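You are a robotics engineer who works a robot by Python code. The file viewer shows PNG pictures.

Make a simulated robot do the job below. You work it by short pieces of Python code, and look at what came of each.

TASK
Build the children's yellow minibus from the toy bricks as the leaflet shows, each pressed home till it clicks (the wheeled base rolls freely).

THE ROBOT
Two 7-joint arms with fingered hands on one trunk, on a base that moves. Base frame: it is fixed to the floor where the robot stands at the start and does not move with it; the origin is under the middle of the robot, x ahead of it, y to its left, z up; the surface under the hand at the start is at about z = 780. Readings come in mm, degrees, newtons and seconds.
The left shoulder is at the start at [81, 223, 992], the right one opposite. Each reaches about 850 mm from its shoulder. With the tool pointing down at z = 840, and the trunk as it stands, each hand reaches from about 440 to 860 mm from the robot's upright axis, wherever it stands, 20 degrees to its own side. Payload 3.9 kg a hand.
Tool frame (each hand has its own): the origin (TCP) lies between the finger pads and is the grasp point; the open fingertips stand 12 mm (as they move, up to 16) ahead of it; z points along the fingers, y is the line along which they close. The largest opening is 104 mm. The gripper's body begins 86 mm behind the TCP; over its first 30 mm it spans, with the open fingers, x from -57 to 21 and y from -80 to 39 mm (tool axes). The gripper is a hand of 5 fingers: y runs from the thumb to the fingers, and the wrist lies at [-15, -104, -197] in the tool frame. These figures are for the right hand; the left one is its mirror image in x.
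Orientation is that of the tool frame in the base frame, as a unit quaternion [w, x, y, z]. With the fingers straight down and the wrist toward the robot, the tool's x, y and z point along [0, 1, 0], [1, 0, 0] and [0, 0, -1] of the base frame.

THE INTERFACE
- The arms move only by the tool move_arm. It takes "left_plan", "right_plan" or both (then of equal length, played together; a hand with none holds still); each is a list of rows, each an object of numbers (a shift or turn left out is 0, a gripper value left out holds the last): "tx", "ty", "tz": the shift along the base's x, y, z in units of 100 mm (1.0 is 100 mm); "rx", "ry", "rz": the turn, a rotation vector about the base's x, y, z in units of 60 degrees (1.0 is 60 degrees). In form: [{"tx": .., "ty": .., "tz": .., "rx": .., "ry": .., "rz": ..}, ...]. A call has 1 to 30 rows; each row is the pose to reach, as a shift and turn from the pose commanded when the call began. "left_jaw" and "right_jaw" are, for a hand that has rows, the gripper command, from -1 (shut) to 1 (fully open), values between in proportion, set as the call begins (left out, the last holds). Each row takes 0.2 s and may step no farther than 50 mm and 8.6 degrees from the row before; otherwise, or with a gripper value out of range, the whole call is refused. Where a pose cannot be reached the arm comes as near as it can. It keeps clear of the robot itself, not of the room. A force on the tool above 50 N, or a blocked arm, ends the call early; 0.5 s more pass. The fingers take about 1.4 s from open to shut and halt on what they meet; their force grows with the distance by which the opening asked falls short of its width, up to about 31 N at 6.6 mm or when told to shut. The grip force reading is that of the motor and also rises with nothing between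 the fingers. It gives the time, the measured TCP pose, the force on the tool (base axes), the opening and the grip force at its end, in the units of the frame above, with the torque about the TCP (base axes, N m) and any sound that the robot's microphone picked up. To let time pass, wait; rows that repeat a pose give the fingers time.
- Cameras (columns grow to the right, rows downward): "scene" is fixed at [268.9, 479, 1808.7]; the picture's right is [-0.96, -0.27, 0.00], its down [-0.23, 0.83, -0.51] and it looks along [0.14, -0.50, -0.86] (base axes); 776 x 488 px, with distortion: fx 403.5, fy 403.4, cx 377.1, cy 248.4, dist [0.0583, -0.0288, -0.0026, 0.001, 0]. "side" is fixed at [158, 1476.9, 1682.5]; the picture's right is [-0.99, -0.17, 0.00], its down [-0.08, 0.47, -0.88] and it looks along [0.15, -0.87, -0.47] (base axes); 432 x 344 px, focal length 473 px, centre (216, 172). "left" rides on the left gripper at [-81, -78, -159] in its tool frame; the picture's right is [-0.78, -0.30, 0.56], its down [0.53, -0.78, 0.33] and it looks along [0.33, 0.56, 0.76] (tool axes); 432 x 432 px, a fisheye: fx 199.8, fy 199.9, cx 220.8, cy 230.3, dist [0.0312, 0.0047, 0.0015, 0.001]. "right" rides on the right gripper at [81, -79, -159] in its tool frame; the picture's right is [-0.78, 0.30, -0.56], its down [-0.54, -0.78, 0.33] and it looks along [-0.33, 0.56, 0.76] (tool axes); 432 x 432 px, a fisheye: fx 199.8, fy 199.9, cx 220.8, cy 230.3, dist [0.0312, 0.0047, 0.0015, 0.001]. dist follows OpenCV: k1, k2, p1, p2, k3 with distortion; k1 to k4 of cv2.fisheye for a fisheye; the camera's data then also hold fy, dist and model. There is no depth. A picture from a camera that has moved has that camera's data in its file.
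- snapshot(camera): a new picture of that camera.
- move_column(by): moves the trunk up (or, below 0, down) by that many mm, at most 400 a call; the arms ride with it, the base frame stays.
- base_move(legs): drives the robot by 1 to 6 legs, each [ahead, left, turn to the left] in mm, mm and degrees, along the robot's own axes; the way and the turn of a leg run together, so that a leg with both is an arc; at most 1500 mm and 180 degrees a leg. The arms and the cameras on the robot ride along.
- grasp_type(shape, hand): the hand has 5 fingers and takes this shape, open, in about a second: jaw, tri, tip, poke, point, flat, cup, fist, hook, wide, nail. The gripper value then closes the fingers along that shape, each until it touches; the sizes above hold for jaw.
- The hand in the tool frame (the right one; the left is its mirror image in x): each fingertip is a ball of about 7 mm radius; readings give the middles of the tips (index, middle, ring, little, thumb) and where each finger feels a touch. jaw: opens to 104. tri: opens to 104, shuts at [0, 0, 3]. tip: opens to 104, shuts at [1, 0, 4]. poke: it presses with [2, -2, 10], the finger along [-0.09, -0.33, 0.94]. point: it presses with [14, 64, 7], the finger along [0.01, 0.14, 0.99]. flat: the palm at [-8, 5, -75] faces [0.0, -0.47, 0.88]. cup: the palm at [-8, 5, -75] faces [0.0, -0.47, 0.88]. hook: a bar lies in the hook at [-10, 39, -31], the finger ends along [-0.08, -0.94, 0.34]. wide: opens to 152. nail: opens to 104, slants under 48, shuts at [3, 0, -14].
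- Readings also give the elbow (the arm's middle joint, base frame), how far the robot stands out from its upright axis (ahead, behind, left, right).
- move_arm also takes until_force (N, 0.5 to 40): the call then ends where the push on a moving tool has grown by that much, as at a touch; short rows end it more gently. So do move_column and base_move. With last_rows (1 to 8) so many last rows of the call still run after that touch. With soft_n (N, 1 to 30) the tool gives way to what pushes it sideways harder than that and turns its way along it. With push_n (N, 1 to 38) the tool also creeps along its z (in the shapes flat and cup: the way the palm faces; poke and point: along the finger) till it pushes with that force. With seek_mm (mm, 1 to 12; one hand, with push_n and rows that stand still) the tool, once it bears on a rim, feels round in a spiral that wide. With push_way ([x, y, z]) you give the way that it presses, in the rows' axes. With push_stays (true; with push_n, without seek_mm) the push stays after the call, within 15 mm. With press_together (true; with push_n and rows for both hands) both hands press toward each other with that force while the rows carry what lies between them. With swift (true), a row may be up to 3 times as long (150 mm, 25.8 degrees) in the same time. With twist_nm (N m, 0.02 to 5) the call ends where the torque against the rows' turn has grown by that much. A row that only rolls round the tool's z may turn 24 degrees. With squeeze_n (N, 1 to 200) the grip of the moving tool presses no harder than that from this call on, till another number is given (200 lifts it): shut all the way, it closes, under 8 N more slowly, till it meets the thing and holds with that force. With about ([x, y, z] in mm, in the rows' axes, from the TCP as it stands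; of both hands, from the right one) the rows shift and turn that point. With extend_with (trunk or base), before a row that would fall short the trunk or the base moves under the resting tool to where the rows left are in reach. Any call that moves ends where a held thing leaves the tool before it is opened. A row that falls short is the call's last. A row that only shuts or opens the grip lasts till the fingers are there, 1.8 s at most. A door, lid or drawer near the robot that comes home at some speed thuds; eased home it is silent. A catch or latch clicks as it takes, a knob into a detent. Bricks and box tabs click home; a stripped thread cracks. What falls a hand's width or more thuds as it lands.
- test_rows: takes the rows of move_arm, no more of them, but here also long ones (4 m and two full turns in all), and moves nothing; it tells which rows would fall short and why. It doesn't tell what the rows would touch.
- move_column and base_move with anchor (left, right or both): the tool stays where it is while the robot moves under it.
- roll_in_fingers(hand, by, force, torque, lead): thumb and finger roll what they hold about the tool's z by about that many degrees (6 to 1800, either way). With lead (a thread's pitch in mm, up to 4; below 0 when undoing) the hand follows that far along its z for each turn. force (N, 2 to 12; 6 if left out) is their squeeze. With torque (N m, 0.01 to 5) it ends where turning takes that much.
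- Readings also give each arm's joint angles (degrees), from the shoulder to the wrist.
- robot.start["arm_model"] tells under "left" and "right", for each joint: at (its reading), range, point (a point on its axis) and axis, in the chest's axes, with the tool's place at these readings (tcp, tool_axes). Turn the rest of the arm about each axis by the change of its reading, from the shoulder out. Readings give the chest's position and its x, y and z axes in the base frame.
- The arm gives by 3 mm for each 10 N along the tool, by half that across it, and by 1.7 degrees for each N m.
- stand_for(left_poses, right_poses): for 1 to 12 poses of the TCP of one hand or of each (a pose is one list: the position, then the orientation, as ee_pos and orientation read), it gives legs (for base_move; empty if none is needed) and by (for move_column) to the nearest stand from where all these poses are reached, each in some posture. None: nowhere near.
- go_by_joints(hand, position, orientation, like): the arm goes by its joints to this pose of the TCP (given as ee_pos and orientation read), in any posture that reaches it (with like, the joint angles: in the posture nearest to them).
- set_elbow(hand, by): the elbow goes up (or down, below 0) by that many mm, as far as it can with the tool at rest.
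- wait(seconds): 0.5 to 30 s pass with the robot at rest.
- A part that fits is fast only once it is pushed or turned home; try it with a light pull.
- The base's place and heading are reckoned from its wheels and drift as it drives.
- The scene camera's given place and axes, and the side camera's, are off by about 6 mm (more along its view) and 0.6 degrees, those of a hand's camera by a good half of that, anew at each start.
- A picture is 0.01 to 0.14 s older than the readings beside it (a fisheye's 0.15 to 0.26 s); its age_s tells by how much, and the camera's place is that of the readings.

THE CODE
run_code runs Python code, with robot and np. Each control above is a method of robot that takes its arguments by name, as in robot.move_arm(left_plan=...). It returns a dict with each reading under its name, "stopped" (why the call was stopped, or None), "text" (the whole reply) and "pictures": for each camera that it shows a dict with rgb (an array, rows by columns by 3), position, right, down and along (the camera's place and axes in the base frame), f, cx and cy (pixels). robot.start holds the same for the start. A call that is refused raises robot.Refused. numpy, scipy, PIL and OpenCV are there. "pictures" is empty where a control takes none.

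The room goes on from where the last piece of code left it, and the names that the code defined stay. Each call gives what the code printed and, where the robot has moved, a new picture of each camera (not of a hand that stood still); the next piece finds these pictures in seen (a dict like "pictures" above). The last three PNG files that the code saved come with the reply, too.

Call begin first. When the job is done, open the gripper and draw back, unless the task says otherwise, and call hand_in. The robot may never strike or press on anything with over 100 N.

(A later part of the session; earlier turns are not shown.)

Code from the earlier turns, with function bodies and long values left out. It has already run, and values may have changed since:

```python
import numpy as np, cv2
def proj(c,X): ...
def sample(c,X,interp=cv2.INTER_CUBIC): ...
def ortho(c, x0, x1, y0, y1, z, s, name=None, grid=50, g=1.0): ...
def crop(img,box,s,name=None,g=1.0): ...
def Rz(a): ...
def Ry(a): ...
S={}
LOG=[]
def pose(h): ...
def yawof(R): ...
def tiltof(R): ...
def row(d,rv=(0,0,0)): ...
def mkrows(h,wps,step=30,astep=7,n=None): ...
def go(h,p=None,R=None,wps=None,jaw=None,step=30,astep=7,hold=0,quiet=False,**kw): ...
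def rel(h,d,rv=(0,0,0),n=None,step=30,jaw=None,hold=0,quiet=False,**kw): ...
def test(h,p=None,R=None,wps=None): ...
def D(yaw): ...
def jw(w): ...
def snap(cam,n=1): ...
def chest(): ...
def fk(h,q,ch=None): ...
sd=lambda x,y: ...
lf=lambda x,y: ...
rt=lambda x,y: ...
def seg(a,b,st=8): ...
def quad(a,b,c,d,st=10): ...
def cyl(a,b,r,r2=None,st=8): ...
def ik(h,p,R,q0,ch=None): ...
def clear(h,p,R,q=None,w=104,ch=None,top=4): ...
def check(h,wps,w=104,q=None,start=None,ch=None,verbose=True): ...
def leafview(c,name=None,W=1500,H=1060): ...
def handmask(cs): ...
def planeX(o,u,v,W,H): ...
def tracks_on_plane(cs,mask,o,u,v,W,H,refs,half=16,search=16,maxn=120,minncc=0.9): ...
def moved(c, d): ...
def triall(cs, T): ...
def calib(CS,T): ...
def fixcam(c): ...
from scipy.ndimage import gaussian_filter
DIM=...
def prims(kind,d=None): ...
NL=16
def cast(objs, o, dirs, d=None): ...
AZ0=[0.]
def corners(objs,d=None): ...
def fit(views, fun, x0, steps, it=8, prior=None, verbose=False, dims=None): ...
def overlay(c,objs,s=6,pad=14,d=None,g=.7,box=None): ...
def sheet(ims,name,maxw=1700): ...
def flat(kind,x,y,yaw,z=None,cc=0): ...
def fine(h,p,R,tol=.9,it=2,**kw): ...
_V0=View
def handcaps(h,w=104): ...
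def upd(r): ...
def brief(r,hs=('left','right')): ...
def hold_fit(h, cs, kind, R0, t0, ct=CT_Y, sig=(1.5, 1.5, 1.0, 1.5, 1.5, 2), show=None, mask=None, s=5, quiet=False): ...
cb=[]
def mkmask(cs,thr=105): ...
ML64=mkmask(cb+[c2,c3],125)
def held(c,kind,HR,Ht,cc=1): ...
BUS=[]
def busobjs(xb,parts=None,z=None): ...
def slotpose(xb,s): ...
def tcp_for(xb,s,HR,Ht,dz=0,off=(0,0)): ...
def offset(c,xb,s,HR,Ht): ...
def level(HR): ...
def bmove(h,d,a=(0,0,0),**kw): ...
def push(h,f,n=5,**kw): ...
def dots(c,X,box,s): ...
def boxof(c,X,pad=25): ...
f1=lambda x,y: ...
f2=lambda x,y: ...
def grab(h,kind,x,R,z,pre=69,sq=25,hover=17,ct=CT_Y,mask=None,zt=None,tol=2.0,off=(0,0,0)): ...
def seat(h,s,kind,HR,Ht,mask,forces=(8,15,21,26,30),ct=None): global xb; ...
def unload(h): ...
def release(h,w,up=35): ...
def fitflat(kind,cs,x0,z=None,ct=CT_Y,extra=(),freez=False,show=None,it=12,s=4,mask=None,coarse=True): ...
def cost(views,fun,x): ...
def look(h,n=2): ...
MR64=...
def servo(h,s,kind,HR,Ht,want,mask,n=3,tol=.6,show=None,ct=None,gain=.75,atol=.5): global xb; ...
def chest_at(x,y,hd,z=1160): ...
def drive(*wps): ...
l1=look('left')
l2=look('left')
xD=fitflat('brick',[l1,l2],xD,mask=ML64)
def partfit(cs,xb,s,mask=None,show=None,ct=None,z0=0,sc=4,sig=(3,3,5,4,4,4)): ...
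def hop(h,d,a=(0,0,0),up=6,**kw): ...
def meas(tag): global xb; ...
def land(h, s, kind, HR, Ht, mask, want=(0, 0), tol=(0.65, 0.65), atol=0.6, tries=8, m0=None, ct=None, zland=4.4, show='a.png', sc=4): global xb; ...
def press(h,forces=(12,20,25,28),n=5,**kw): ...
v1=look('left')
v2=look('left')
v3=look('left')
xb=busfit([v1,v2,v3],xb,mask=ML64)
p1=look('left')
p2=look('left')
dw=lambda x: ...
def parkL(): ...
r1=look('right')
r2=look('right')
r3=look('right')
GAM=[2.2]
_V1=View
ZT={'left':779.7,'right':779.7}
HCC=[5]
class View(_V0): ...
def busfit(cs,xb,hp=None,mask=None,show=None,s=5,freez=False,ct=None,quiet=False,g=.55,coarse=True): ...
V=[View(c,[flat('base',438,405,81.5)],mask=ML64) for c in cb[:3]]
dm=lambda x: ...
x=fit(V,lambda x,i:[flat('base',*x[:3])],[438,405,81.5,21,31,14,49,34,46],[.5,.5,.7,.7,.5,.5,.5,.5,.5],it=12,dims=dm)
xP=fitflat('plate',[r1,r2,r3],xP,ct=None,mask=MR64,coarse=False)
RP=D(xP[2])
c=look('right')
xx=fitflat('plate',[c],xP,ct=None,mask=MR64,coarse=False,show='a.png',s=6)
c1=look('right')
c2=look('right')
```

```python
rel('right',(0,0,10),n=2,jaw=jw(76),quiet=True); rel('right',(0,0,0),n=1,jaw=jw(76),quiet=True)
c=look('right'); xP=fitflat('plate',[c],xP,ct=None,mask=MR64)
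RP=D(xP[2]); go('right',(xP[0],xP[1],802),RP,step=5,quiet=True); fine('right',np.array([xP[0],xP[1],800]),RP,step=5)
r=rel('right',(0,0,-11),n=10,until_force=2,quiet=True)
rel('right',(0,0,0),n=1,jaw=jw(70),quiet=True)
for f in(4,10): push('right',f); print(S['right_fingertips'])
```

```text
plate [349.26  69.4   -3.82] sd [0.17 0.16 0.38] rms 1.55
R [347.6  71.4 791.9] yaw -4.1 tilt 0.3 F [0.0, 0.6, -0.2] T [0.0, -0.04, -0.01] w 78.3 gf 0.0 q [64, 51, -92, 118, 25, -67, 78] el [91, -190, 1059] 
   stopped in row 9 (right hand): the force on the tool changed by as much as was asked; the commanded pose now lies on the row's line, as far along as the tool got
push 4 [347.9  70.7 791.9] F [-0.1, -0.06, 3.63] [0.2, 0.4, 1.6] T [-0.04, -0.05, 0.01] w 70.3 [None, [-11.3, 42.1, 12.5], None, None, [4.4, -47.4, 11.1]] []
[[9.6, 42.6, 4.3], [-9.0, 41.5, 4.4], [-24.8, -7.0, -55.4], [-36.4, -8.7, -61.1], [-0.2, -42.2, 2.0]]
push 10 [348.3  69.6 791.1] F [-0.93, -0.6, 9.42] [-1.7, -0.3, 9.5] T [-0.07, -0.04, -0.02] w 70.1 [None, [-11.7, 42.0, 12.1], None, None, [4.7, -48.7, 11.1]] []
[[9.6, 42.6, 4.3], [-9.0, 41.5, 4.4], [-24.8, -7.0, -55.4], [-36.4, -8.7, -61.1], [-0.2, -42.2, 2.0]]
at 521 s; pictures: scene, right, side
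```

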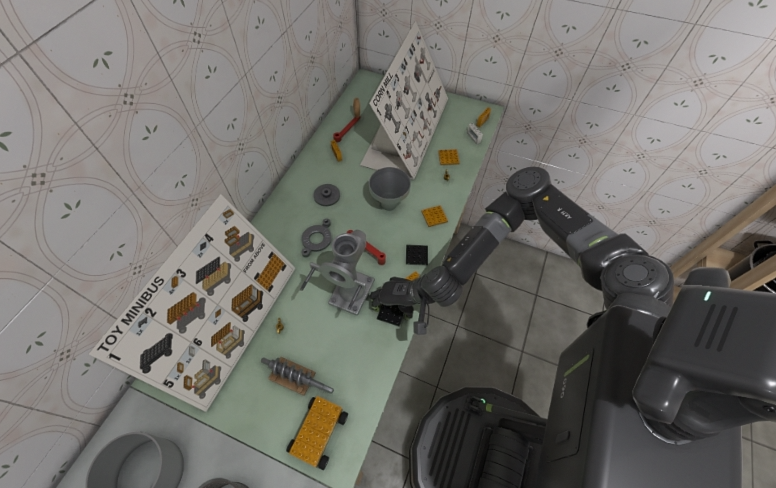

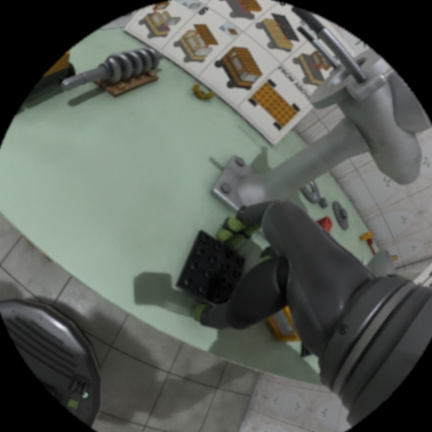

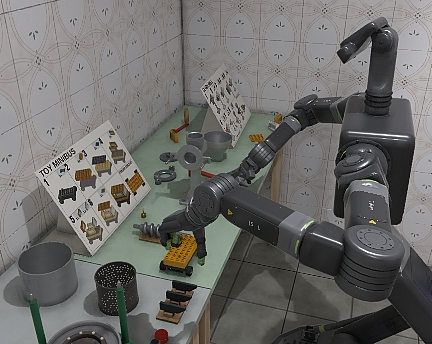

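```python
r=rel('right',(0,0,0),n=6,jaw=-1,squeeze_n=12,push_n=10); print(S['right_fingertips'])
r=rel('right',(0,0,0),n=4,push_n=10); print(S['right_fingertips'])
r=rel('right',(0,0,5),n=5); print(S['right_fingertips'])
if not r['stopped']:
    r=rel('right',(0,0,8),n=4); c2=look('right'); brief(LOG[-1],['right']); print(S['right_fingertips'])
    sheet([crop(c2['rgb'],(150,190,290,350),4,g=.55)],'a.png')
```

```text
R [348.4  69.9 790.9] yaw -4.1 tilt 0.4 F [0.39, -0.21, 9.63] T [0.03, 0.22, 0.04] w 57.2 gf 10.8 q [64, 51, -92, 118, 25, -66, 78] el [90, -190, 1057] touch [[10.2, 29.6, 7.0], [-8.3, 28.6, 6.0], None, None, [0.9, -39.1, 8.2]]
[[8.7, 33.4, 3.6], [-9.1, 33.3, 2.9], [-25.2, -6.9, -57.2], [-35.7, -7.8, -62.4], [0.0, -39.9, 2.3]]
R [348.6  70.  791.1] yaw -4.1 tilt 0.4 F [-0.9, -0.56, 10.57] T [0.0, 0.06, 0.04] w 56.7 gf 4.8 q [64, 50, -92, 118, 25, -66, 78] el [90, -190, 1057] touch [[10.4, 31.0, 8.3], [-9.4, 30.0, 7.6], None, None, [1.0, -38.6, 6.9]]
[[8.7, 33.4, 3.6], [-8.8, 32.3, 4.7], [-25.1, -5.7, -60.6], [-36.9, -6.6, -67.1], [0.0, -39.9, 2.3]]
R [349.2  70.5 792.1] yaw -4.0 tilt 0.2 F [-0.4, 0.3, 3.0] T [-0.01, -0.01, 0.0] w 56.5 gf 5.1 q [64, 51, -92, 118, 26, -66, 78] el [90, -190, 1057] touch [[9.1, 28.4, 6.6], [-8.4, 28.0, 6.7], None, None, [-0.2, -36.1, 6.6]]
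[[8.7, 33.4, 3.6], [-8.8, 32.3, 4.7], [-25.2, -6.2, -59.6], [-36.5, -7.1, -65.6], [0.0, -39.9, 2.3]]
R [347.3  70.5 802.1] yaw -4.1 tilt 0.3 F [0.2, 1.0, 0.0] T [-0.02, 0.02, 0.01] w 41.5 gf 6.7 q [65, 51, -91, 119, 26, -68, 78] el [95, -193, 1061] touch [[8.5, 23.8, 11.4], [-7.4, 25.4, 11.2], None, None, [-2.2, -30.7, 11.5]]
R [347.4  70.5 802.5] yaw -4.1 tilt 0.3 F [-0.14, -0.21, 1.21] T [-0.01, -0.06, 0.01] w 37.1 gf 10.7 q [65, 51, -91, 119, 26, -68, 78] el [89, -192, 1062] touch [[8.7, 23.7, 10.8], [-6.9, 25.3, 11.1], None, None, [-0.9, -31.0, 11.0]]
[[8.2, 22.5, 3.6], [-8.8, 25.9, 5.2], [-24.5, -4.9, -62.4], [-35.9, -5.1, -67.7], [-0.5, -28.5, 2.9]]
at 527 s; pictures: scene, right, side, a.png
```

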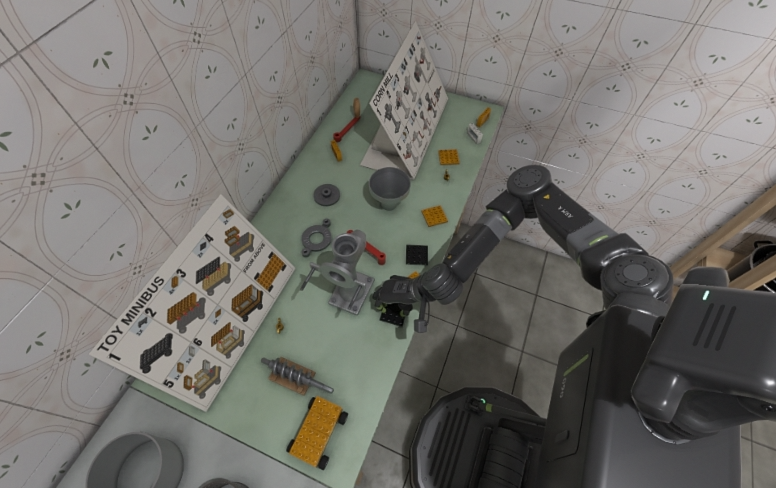

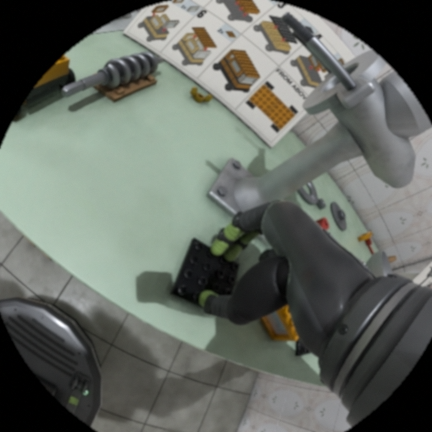

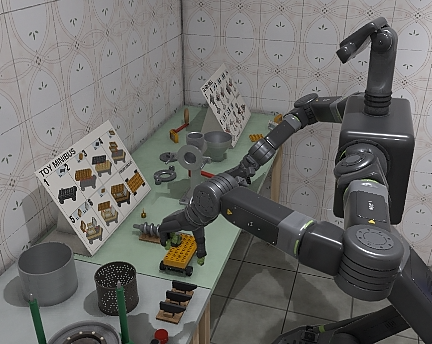

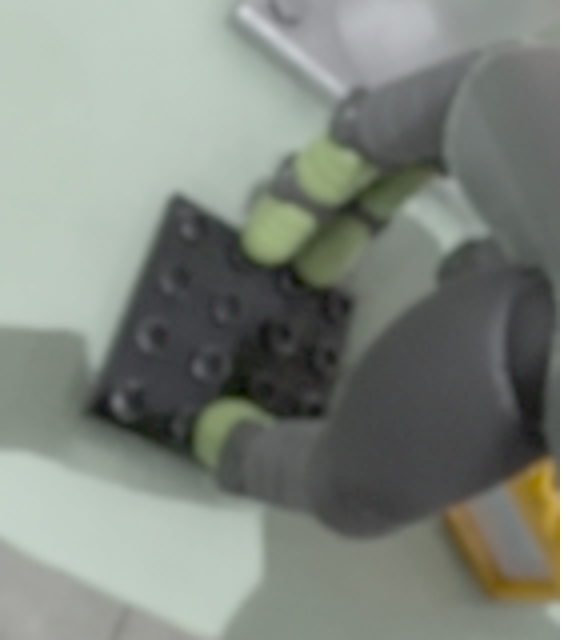

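```python
rel('right',(0,0,3),n=1,jaw=jw(70),quiet=True); rel('right',(0,0,30),step=8,quiet=True)
go('right',(355,225,850),D(-8),step=20,quiet=True)
r=upd(robot.grasp_type(shape='nail',hand='right')); print(S['right_fingertips'],S['right_grip_width'])
for w in(84,74,64,56,48,40,30,20):
    rel('right',(0,0,0),n=1,jaw=jw(w),quiet=True); print(w,S['right_grip_width'],S['right_fingertips'][0],S['right_fingertips'][4],S['right_fingertips'][1])
rel('right',(0,0,0),n=1,jaw=jw(66),quiet=True)
rel('right',(0,0,-45),step=8,quiet=True,until_force=3)
r=rel('right',(0,0,-25),n=16,until_force=2); push('right',6); print(S['right_fingertips'])
rel('right',(0,0,25),step=8,quiet=True)
```

```text
[[0.9, 58.9, 1.7], [-9.3, -3.9, -42.8], [-24.6, -6.8, -55.0], [-34.7, -8.9, -60.6], [-0.3, -59.2, 1.6]] 99.5
84 84.1 [0.0, 46.2, 4.1] [-0.5, -46.2, 3.5] [-9.9, -3.5, -47.6]
74 72.2 [-0.5, 37.1, 4.5] [-0.2, -38.2, 4.4] [-8.8, -3.7, -48.5]
64 63.5 [0.4, 38.4, -2.3] [0.1, -39.9, -3.3] [-9.4, -3.7, -46.8]
56 58.5 [0.2, 31.1, -5.8] [0.6, -32.9, -6.9] [-9.1, -3.3, -48.1]
48 47.3 [0.9, 31.0, -13.7] [1.2, -30.3, -13.7] [-8.6, -2.9, -46.9]
40 40.1 [2.2, 27.2, -14.1] [0.7, -27.3, -14.4] [-8.6, -2.9, -46.9]
30 30.8 [2.2, 21.7, -13.9] [2.1, -22.4, -14.9] [-8.6, -2.9, -46.9]
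20 20.4 [3.0, 16.9, -14.5] [1.8, -18.2, -15.4] [-8.6, -2.9, -46.9]
R [355.8 225.5 789. ] yaw -7.5 tilt 0.1 F [0.1, -0.6, -0.4] T [-0.02, -0.02, 0.02] w 65.8 gf 0.1 q [64, 23, -93, 110, 23, -86, 91] el [182, -72, 1018] 
   stopped in row 13 (right hand): the force on the tool changed by as much as was asked; the commanded pose now lies on the row's line, as far along as the tool got
push 6 [356.1 225.4 787.6] F [-0.79, -0.23, 5.31] [0.2, -0.2, 5.0] T [0.0, 0.14, -0.03] w 66.0 [[2.9, 42.5, 8.1], None, None, None, [-4.5, -43.7, 8.0]] []
[[-0.4, 42.0, -0.1], [-8.6, -2.9, -46.9], [-24.9, -7.3, -55.1], [-35.7, -7.4, -61.1], [-0.6, -41.1, -0.9]]
at 550 s; pictures: scene, right, side
```

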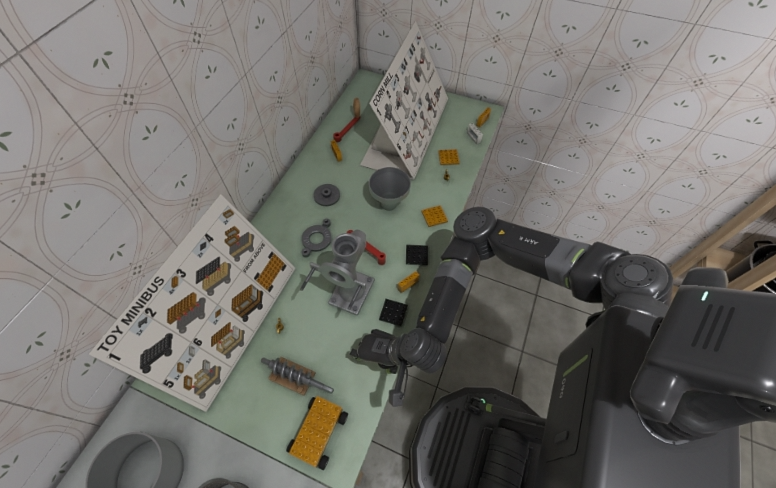

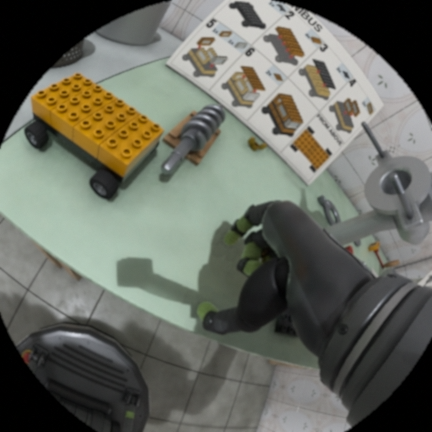

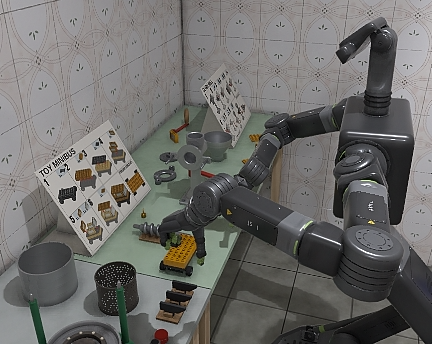

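```python
UD=np.array([.9903,-.1387,0]); VD=np.array([.1387,.9903,0])
def edgefit(c,v0,v1,u0=263,span=14,mask=None):
    vs=np.arange(v0,v1,4.); us=np.arange(u0-span,u0+span,.25)
    X=us[None,:,None]*UD+vs[:,None,None]*VD+[0,0,DIM['zt']]
    cc=dict(c); cc['rgb']=((c['rgb']/255.)**2.2).astype(np.float32); im=sample(cc,X)
    ok=np.ones(len(vs),bool)
    if mask is not None:
        uv=proj(c,X).round().astype(int).clip(0,431); ok=~(mask[uv[...,1],uv[...,0]]>0).any(1)
    g=np.gradient(gaussian_filter(im[...,1],(0,3)),axis=1); u=us[g.argmax(1)]
    ok&=g.max(1)>.002
    pf=np.polyfit(vs[ok],u[ok],1)
    for _ in range(4):
        r=u-np.polyval(pf,vs); k=ok&(np.abs(r)<max(.5,2*np.median(np.abs(r[ok])))); pf=np.polyfit(vs[k],u[k],1)
    print('edge u at v=%d: %.2f slope %.2f deg, n %d/%d, camera u %.0f'%((v0+v1)/2,np.polyval(pf,(v0+v1)/2),np.degrees(pf[0]),k.sum(),len(vs),c['position']@UD))
    return pf
rel('right',(0,0,30),step=10,quiet=True)
upd(robot.grasp_type(shape='tri',hand='right'))
wps=[((310,120,870),D(-20)),((290,30,865),D(-55))]
check('right',wps,w=90)
go('right',wps=wps,step=20,jaw=jw(90)); e1=look('right')
pf=edgefit(e1,60,220,mask=MR64)
for c in(v3,): edgefit(c,300,500,mask=ML64)
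xP=fitflat('plate',[e1],xP,ct=None,mask=MR64); print('plate u,v',xP[:2]@UD[:2],xP[:2]@VD[:2])
ortho(e1,220,440,-80,200,779.7,3,'a.png',grid=20)
```

```text
to [310. 120. 870.] err 0 q [68, 41, -86, 130, 32, -98, 96] el [135, -153, 1061] [('mill', ('palm', 41)), ('auger', ('idx', 133)), ('bar', ('mid', 172))]
to [290.  30. 865.] err 0 q [63, 47, -80, 129, 36, -114, 119] el [105, -174, 1054] [('mill', ('idx', 67)), ('bar', ('idx', 103)), ('hopper', ('mid', 222))]
R [290.5  29.3 864. ] yaw -55.3 tilt 0.3 F [1.0, -0.9, -0.4] T [-0.03, 0.0, 0.01] w 89.5 gf 0.1 q [66, 47, -83, 130, 37, -113, 122] el [109, -178, 1060] 
edge u at v=140: 259.16 slope 2.88 deg, n 36/40, camera u 291
edge u at v=400: 261.35 slope -0.19 deg, n 50/50, camera u 307
plate [343.69  69.89  -1.84] sd [0.08 0.08 0.17] rms 1.65
plate u,v 330.66689587039235 116.87888030727646
at 556 s; pictures: scene, right, side, a.png
```

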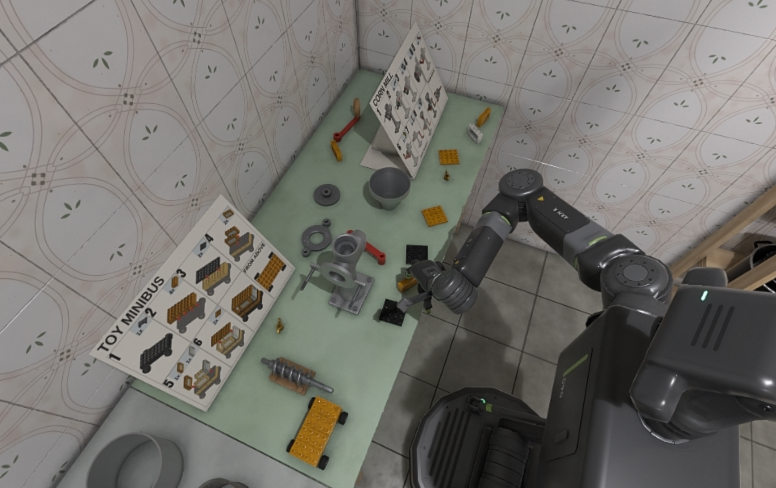

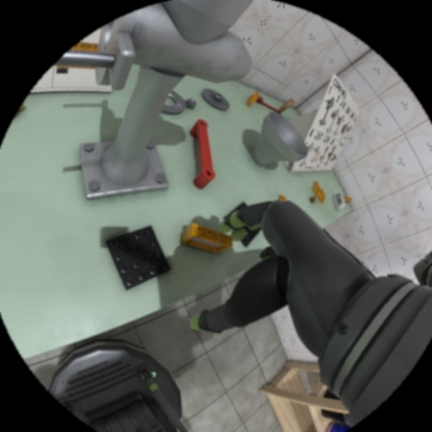

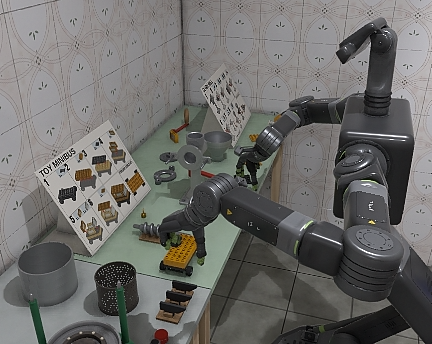

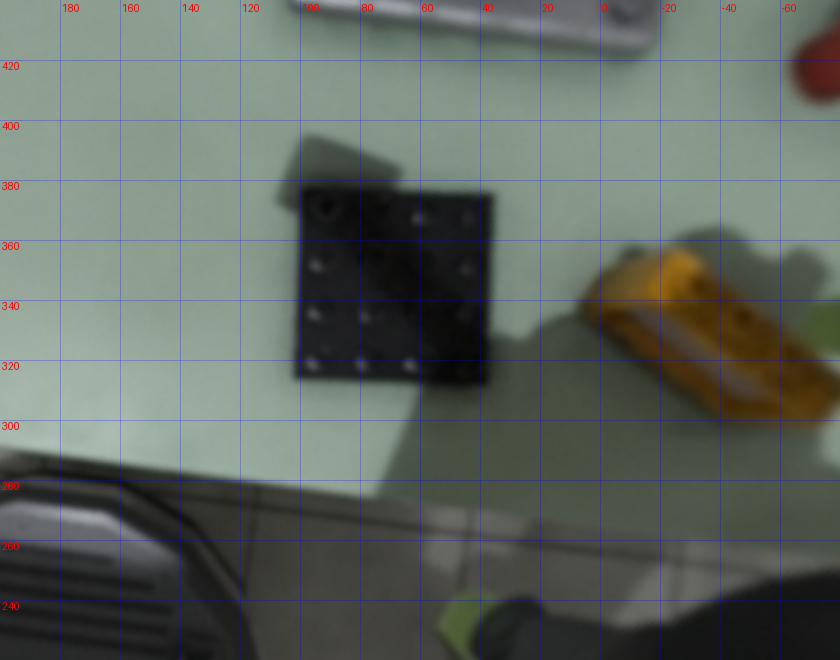

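```python
UE=261.3
Rp=D(-1); yh=Rp[:,1]
p=np.r_[xP[:2],0]-9*yh
go('right',p+[0,0,850],Rp,step=15,astep=6,quiet=True)
go('right',p+[0,0,803],Rp,step=10,quiet=True)
c=look('right'); xP=fitflat('plate',[c],xP,ct=None,mask=MR64); p=np.r_[xP[:2],0]-9*yh
go('right',p+[0,0,794],Rp,step=3,until_force=2)
r=rel('right',-52*yh,step=3,until_force=3)
c=look('right'); pe=c['tcp']+13.5*yh; xP=fitflat('plate',[c],[pe[0],pe[1],-1],ct=None,mask=MR64,show='a.png',s=5)
print('inside by',xP[:2]@UD[:2]-UE,'in tool',c['R'].T@(np.r_[xP[:2],779.7]-c['tcp']))
```

```text
plate [343.91  69.25  -1.98] sd [0.1  0.09 0.21] rms 1.51
R [335.6  67.3 793.4] yaw -0.8 tilt 0.4 F [0.2, 0.2, 0.6] T [-0.02, -0.02, 0.03] w 89.5 gf 0.0 q [64, 53, -92, 120, 25, -64, 76] el [75, -198, 1063] 
R [282.2  70.9 791.9] yaw -1.0 tilt 0.5 F [0.0, 0.9, -0.6] T [0.0, -0.02, -0.01] w 89.5 gf 0.1 q [61, 58, -95, 130, 19, -67, 81] el [54, -210, 1065] 
plate [296.58  70.7    0.28] sd [0.13 0.12 0.27] rms 1.34
inside by 22.592567274038288 in tool [ 0.31 13.62 13.12]
at 566 s; pictures: scene, right, side, a.png
```

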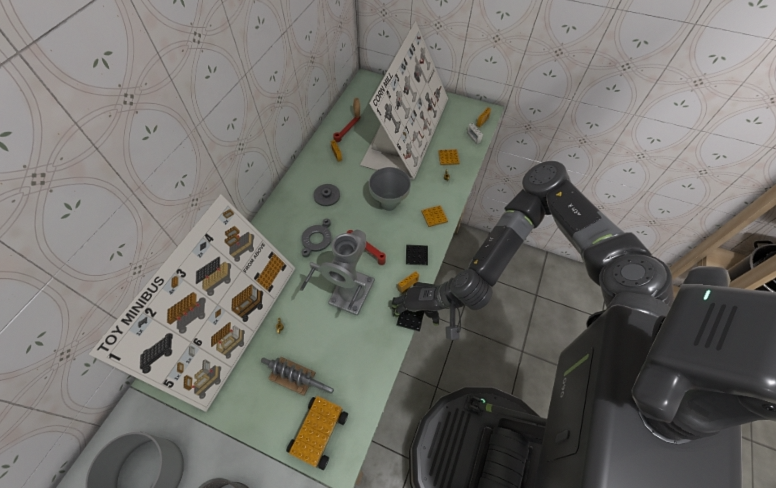

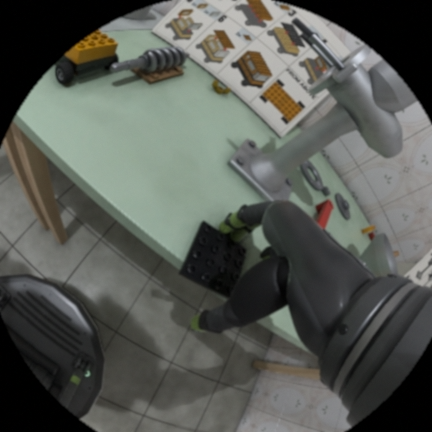

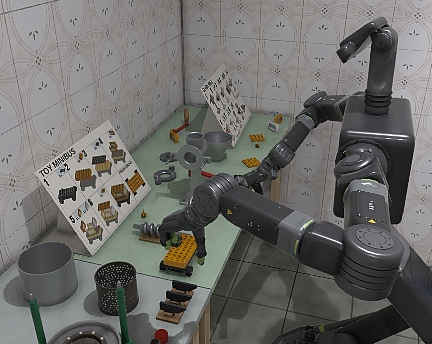

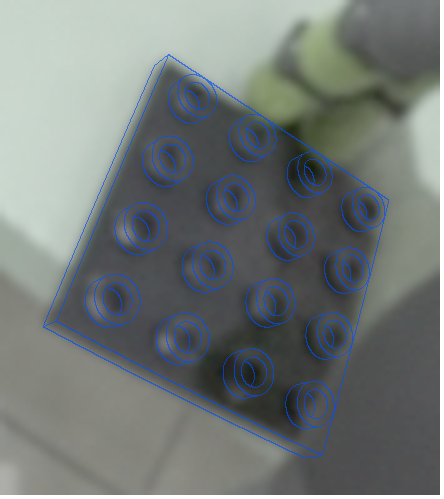

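```python
for tgt in(12.5,8.3):
    d=xP[:2]@UD[:2]-UE-tgt
    if d>1:
        rel('right',-d*yh+[0,0,.5],step=1.2,until_force=3,quiet=True)
        c=look('right'); pe=c['tcp']+13.5*yh; xP=fitflat('plate',[c],[pe[0],pe[1],0],ct=None,mask=MR64,show='a.png',s=5,coarse=False)
        print('inside by',xP[:2]@UD[:2]-UE,'in tool',c['R'].T@(np.r_[xP[:2],779.7]-c['tcp']))
rel('right',5*yh+[0,0,2],n=3,quiet=True); rel('right',(0,0,40),step=10,quiet=True)
e2=look('right'); xP=fitflat('plate',[e2],xP,ct=None,mask=MR64,show='a.png',s=5); print('inside by',xP[:2]@UD[:2]-UE)
def overhang_pose(xP,a=20.5):
    R=D(xP[2]+90); return np.r_[xP[:2],0]+a*R[:,0],R
p,R=overhang_pose(xP)
wps=[(p+[-15,0,860],D(45)),(p+[0,0,840],R),(p+[0,0,787],R)]
check('right',wps,w=78); print(test('right',wps=wps))
for n,t in[('idx',(9,46)),('mid',(-9,46)),('thumb',(0,-46)),('mid shut',(-9,38)),('thumb shut',(0,-38))]: print(n,'beyond edge',UE-(p+R@[t[0],t[1],0])@UD)
```

```text
plate [287.92  68.88  -0.28] sd [0.15 0.14 0.31] rms 1.38
inside by 14.270302463498354 in tool [ 1.48 13.77 13.35]
plate [281.21  70.04  -0.43] sd [0.17 0.16 0.36] rms 1.28
inside by 7.471824177511905 in tool [ 1.34 14.3  13.26]
plate [282.92  70.01  -0.55] sd [0.14 0.13 0.29] rms 1.77
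inside by 9.167543211761313
to [247.42  70.2  860.  ] err 0 q [76, 72, -96, 132, 63, -41, 14] el [-4, -241, 1131] [('mill', ('palm', 91)), ('bar', ('lit', 160)), ('auger', ('idx', 236))]
to [262.42  70.2  840.  ] err 0 q [73, 62, -91, 111, 108, -54, -60] el [49, -221, 1111] [('mill', ('palm', 91)), ('bar', ('thumb2', 164)), ('hopper', ('fore', 230))]
to [262.42  70.2  787.  ] err 0 q [68, 59, -93, 106, 106, -49, -65] el [56, -214, 1090] [('mill', ('wrist', 102)), ('bar', ('wrist', 139)), ('hopper', ('fore', 206))]
every row is in reach
right fingertips at the last pose, as now bent (base frame): [[255.0, 123.0, 782.0], [273.0, 122.0, 782.0], [289.0, 63.0, 841.0], [301.0, 62.0, 848.0], [264.0, 18.0, 784.0]]
idx beyond edge 26.026866195937515
mid beyond edge 8.1783222663382
thumb beyond edge 5.217336073871252
mid shut beyond edge 7.144821557010687
thumb shut beyond edge 6.250836783198764
at 573 s; pictures: scene, right, side, a.png
```

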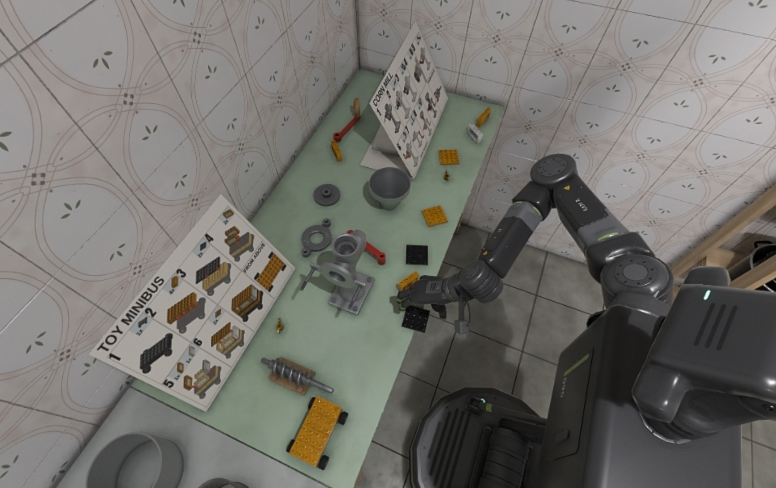

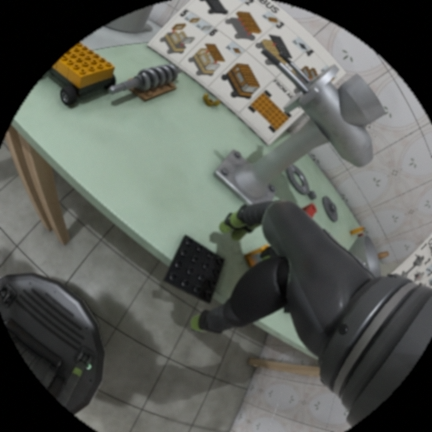

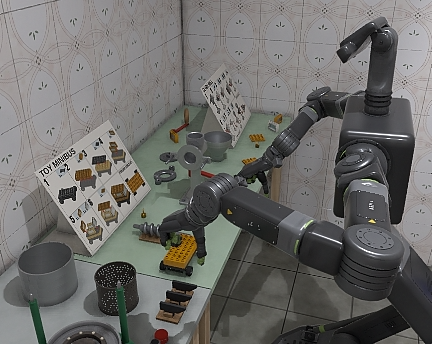

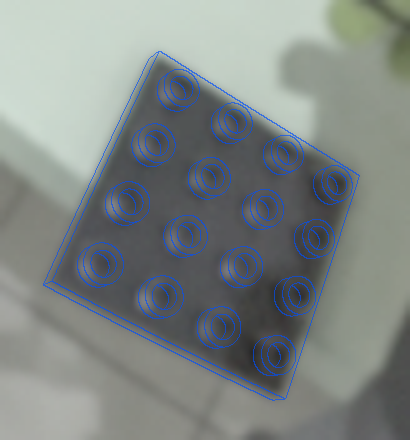

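```python
go('right',wps=wps[:2],step=20,jaw=jw(76),quiet=True); e3=look('right')
xP=fitflat('plate',[e2,e3],xP,ct=None,mask=MR64); print('inside by',xP[:2]@UD[:2]-UE)
p,R=overhang_pose(xP,21.5)
go('right',p+[0,0,803],R,step=8,quiet=True); fine('right',p+[0,0,800],R,step=5)
c=look('right'); xx=fitflat('plate',[c],xP,ct=None,mask=MR64,coarse=False); print('in tool',c['R'].T@(np.r_[xx[:2],779.7]-c['tcp']))
r=go('right',p+[0,0,786.6],R,step=1.5,until_force=2)
c=look('right'); xx=fitflat('plate',[c],xP,ct=None,mask=MR64,coarse=False,show='a.png',s=6); print('in tool',c['R'].T@(np.r_[xx[:2],779.7]-c['tcp']))
```

```text
plate [283.22  70.03  -1.04] sd [0.12 0.11 0.25] rms 1.87
inside by 9.457838098414129
plate [284.35  70.62  -1.02] sd [0.22 0.27 0.53] rms 1.29
in tool [-20.82   1.17  21.2 ]
R [261.8  71.9 786.7] yaw 89.1 tilt 0.3 F [-0.4, -0.7, 0.2] T [0.01, 0.02, -0.01] w 75.0 gf 0.0 q [73, 59, -100, 107, 108, -46, -65] el [63, -218, 1103] 
plate [283.58  70.7   -1.22] sd [0.21 0.37 0.59] rms 1.22
in tool [-22.79  -0.59   6.74]
at 583 s; pictures: scene, right, side, a.png
```

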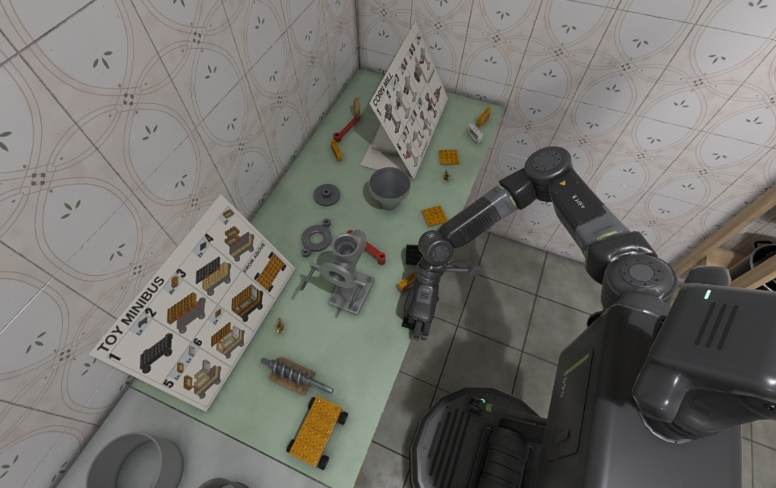

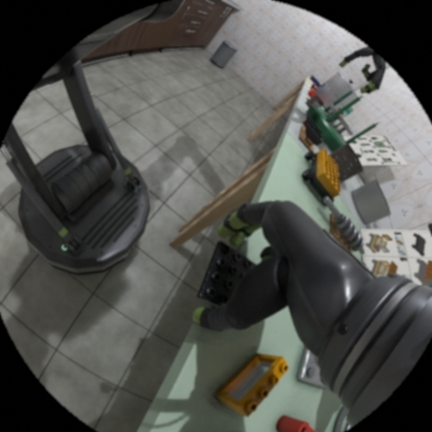

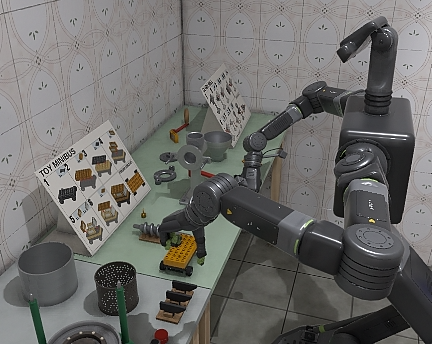

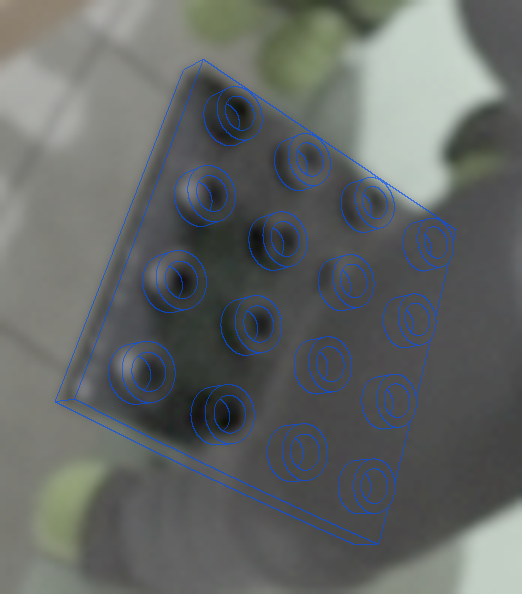

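```python
R=pose('right')[1]
rel('right',-1.7*R[:,0]-.4*R[:,1],n=2,until_force=2,quiet=True)
c=look('right'); xx=fitflat('plate',[c],xP,ct=None,mask=MR64,coarse=False); t=c['R'].T@(np.r_[xx[:2],779.7]-c['tcp']); print('in tool',t); brief(LOG[-1],['right'])
if abs(t[0])<22.6 and abs(t[1])<1.6 and 5.2<t[2]<8.3:
    rel('right',(0,0,0),n=1,jaw=jw(68),quiet=True)
    rel('right',(0,0,0),n=1,jaw=-1,squeeze_n=7); rel('right',(0,0,0),n=3,squeeze_n=12)
    c1=look('right')
    r=rel('right',(0,0,8),n=4); c2=look('right')
    sheet([crop(c['rgb'],(150,190,290,350),4,g=.55) for c in(c1,c2)],'a.png')
```

```text
plate [284.09  69.9   -1.34] sd [0.21 0.35 0.55] rms 1.26
in tool [-20.81  -0.13   6.5 ]
R [263.2  70.1 786.9] yaw 89.0 tilt 0.3 F [-0.42, -0.27, -0.34] T [-0.01, 0.02, -0.02] w 75.0 gf 0.0 q [73, 59, -100, 107, 108, -46, -65] el [65, -216, 1102] touch [None, None, None, None, [-5.3, -46.3, 6.8]]
R [263.3  69.9 786.7] yaw 89.1 tilt 0.3 F [-0.32, -0.04, 0.21] T [-0.02, -0.04, 0.02] w 59.8 gf 7.7 q [73, 59, -100, 107, 108, -46, -65] el [65, -216, 1102] touch [[9.2, 29.7, 3.7], [-9.1, 31.5, 5.1], None, None, [-1.0, -32.6, 2.1]]
R [263.3  69.9 786.6] yaw 89.1 tilt 0.3 F [-0.22, 0.17, 0.17] T [-0.01, -0.02, 0.0] w 57.7 gf 12.0 q [73, 59, -100, 107, 108, -46, -65] el [65, -216, 1102] touch [[8.1, 30.1, 4.0], [-9.0, 30.9, 3.9], None, None, [-0.3, -33.6, 3.8]]
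R [262.5  72.3 792.5] yaw 89.1 tilt 0.3 F [0.9, -0.5, 0.2] T [0.01, 0.01, -0.02] w 57.7 gf 12.2 q [73, 59, -99, 108, 108, -46, -65] el [62, -216, 1105] touch [[7.7, 30.3, 4.8], [-8.3, 31.3, 3.8], None, None, [0.0, -33.6, 2.5]]
at 589 s; pictures: scene, right, side, a.png
```

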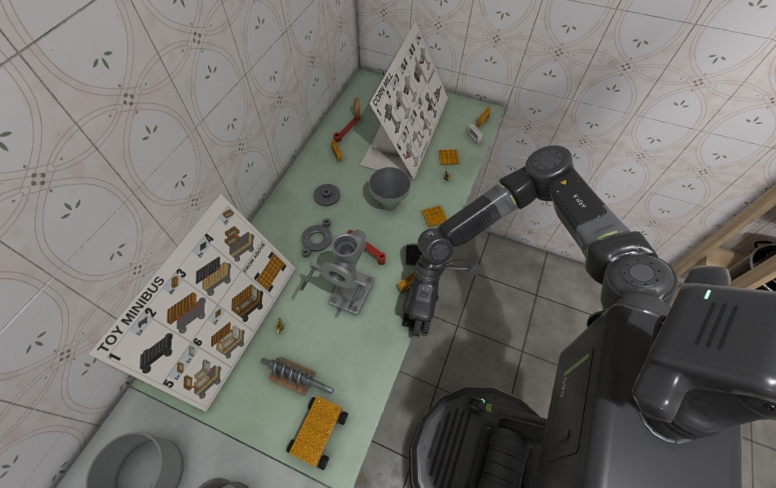

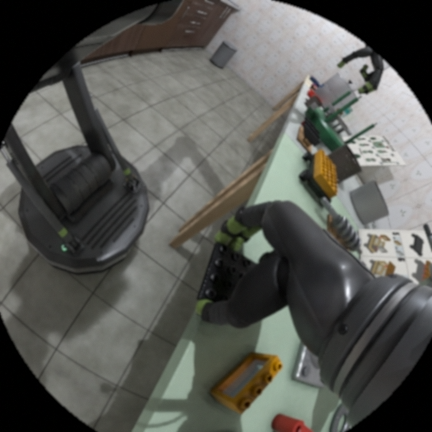

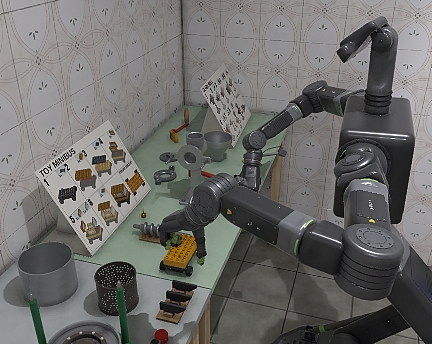

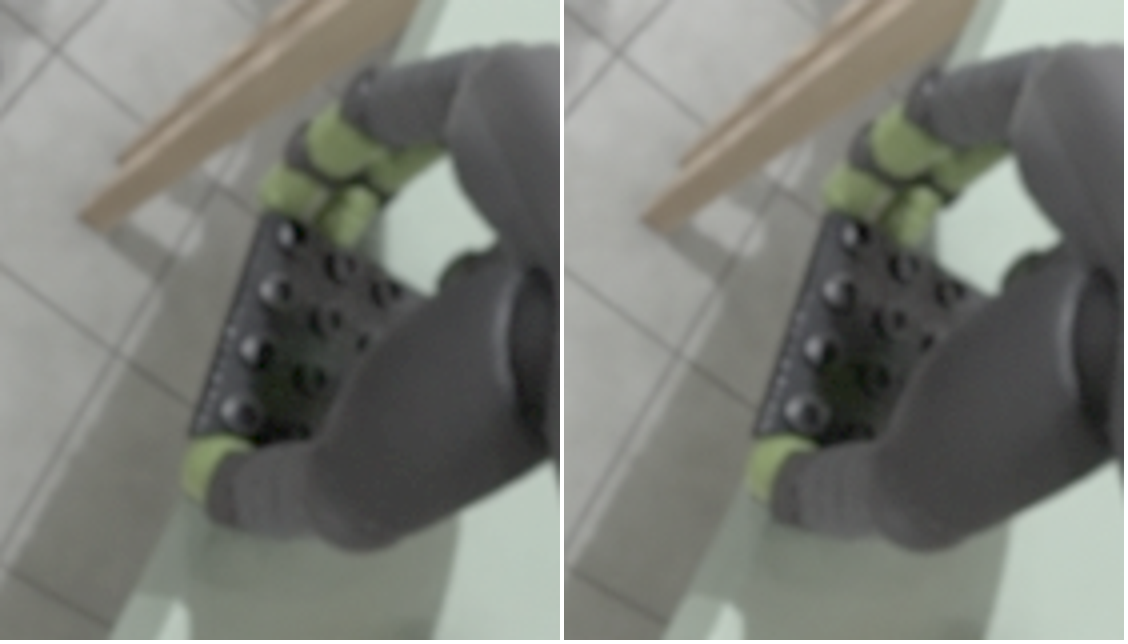

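```python
wps=[((265,72,815),None),((300,130,840),D(70)),((350,270,870),D(25)),((400,340,885),D(-8))]
check('right',wps,w=64)
go('right',wps=wps[:2],step=15,quiet=True); hs=[look('right')]
go('right',*wps[2],step=15,astep=5,quiet=True); hs.append(look('right'))
go('right',*wps[3],step=15,astep=5); hs.append(look('right'))
HCC[0]=4
R0=np.diag([1,-1,-1.])
HR,Ht=hold_fit('right',hs,'plate',R0,np.array([-21,-1.5,6.5]),ct=None,mask=MR64,sig=(1.5,1,.5,1.5,1.5,1.5),show='a.png')
xb=busfit(hs[1:],xb,hp=('plate',HR,Ht),mask=MR64)
```

```text
to [265.  72. 815.] err 0 q [76, 60, -98, 109, 109, -49, -63] el [61, -218, 1114] [('mill', ('wrist', 93)), ('bar', ('wrist', 154)), ('hopper', ('fore', 217))]
to [300. 130. 840.] err 0 q [78, 54, -97, 114, 88, -41, -23] el [93, -201, 1114] [('mill', ('palm', 59)), ('auger', ('mid', 165)), ('bar', ('thumb2', 192))]
to [350. 270. 870.] err 0 q [70, 25, -85, 115, 39, -73, 59] el [191, -82, 1055] [('mill', ('palm', 50)), ('auger', ('mid', 58)), ('other', ('idx', 228))]
to [400. 340. 885.] err 0 q [71, 2, -83, 94, 32, -96, 85] el [232, 45, 1050] [('auger', ('mid', 46)), ('mill', ('palm', 92)), ('other', ('idx', 184))]
R [399.7 340.1 884.9] yaw -7.9 tilt 0.3 F [0.4, 0.2, 0.2] T [-0.01, -0.01, -0.04] w 57.6 gf 11.7 q [77, 2, -89, 95, 37, -93, 91] el [243, 40, 1076] touch [[7.9, 31.2, 4.3], [-8.1, 30.7, 3.1], None, None, [0.2, -32.6, 3.3]]
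in hand t [-22.42  -1.17   6.51] up [  0.29   0.58 -57.3 ] x axis angle -1.53 sd [0.25 0.25 0.41 0.56 0.77 0.3 ] rms 1.57
bus [438.48 401.79  82.23] sd [0.02 0.02 0.03] rms 2.35
at 598 s; pictures: scene, right, side, a.png
```

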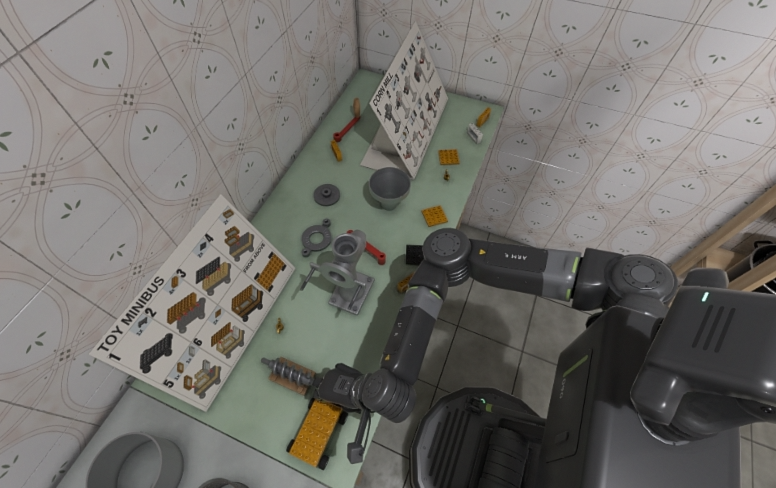

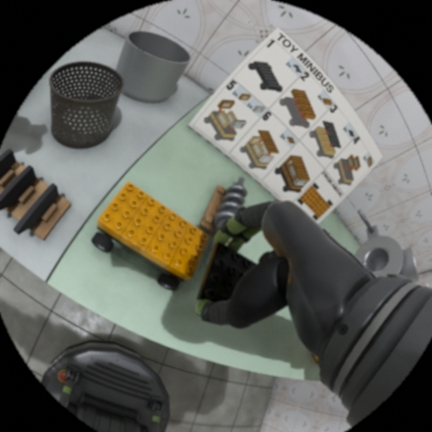

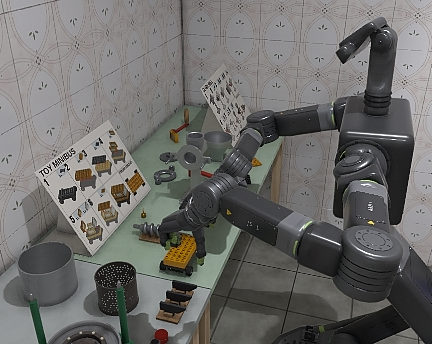

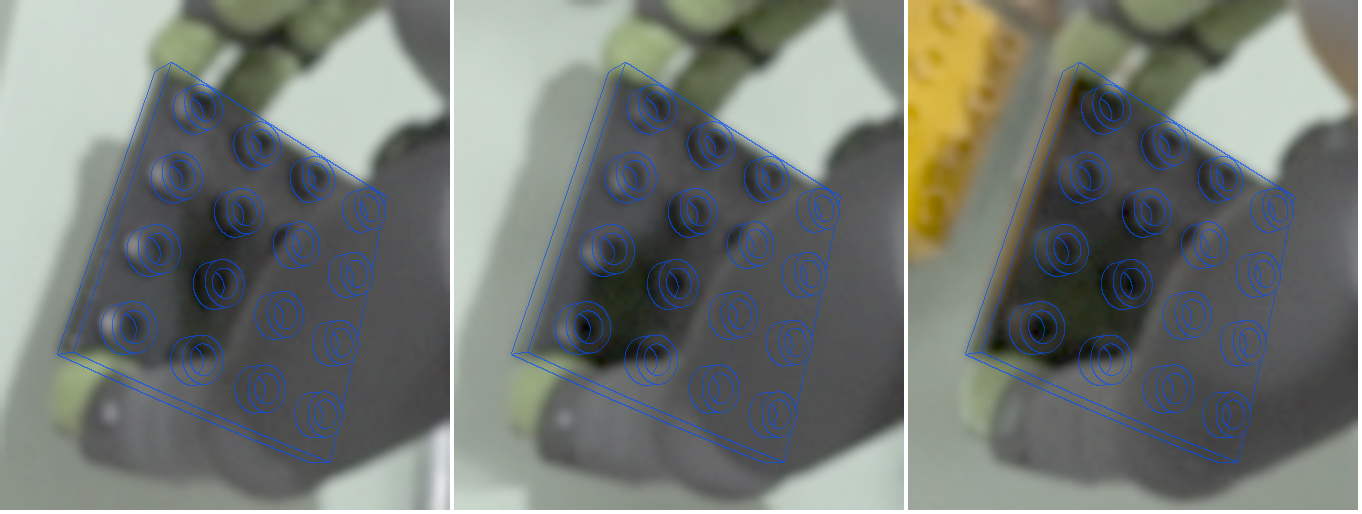

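```python
MERGE=[False]
_V2=View
class View(_V2):
    def __init__(s,*a,**kw):
        _V2.__init__(s,*a,**kw)
        if not MERGE[0]: s.dark=[]
hold_fit('right',hs,'plate',R0,np.array([-21,-1.5,6.5]),ct=None,mask=MR64,sig=(1.5,1,.5,1.5,1.5,1.5))
HR,Ht=hold_fit('right',hs,'plate',R0,np.array([-21.7,-1.5,6.5]),ct=None,mask=MR64,sig=(1.5,1,.3,.7,.7,1.5))
HRl=level(HR); Z2=DIM['base_hi']+DIM['hb']
s5=('plate',2,-32,0,0,Z2)
p,R=tcp_for(xb,s5,HRl,Ht,dz=20); print(p,yawof(R))
go('right',p+[0,0,8],R,step=12,quiet=True); go('right',p-[0,0,8],R,step=5,quiet=True)
ok=land('right',s5,'plate',HRl,Ht,MR64,want=(0,0),tol=(.7,.7)); print(ok)
```

```text
in hand t [-21.3   -1.25   6.27] up [ -1.97   0.11 -57.27] x axis angle -2.10 sd [0.24 0.25 0.39 0.53 0.65 0.3 ] rms 1.57
in hand t [-21.75  -1.21   6.44] up [ -0.45   0.47 -57.3 ] x axis angle -1.83 sd [0.18 0.2  0.26 0.48 0.48 0.28] rms 1.55
[438.98 391.33 856.54] -9.598237762137222
now bus [437.19 402.19  81.71] rms 2.00 offset along,across,up [ 0.47  0.73 12.17] turn [ 0.16 -0.21  0.24]
try bus [436.86 401.84  81.81] rms 2.02 offset along,across,up [-0.43 -1.    4.51] turn [ 0.2  -0.09  0.22]
try bus [437.5  401.68  81.74] rms 1.91 offset along,across,up [0.18 0.07 6.97] turn [ 0.11 -0.18  0.35]
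landed F2.6 bus [437.05 402.03  82.03] rms 2.06 offset along,across,up [ 0.01 -0.41  2.99] turn [ 0.02 -0.2   0.08]
True
at 606 s; pictures: scene, right, side, a.png
```

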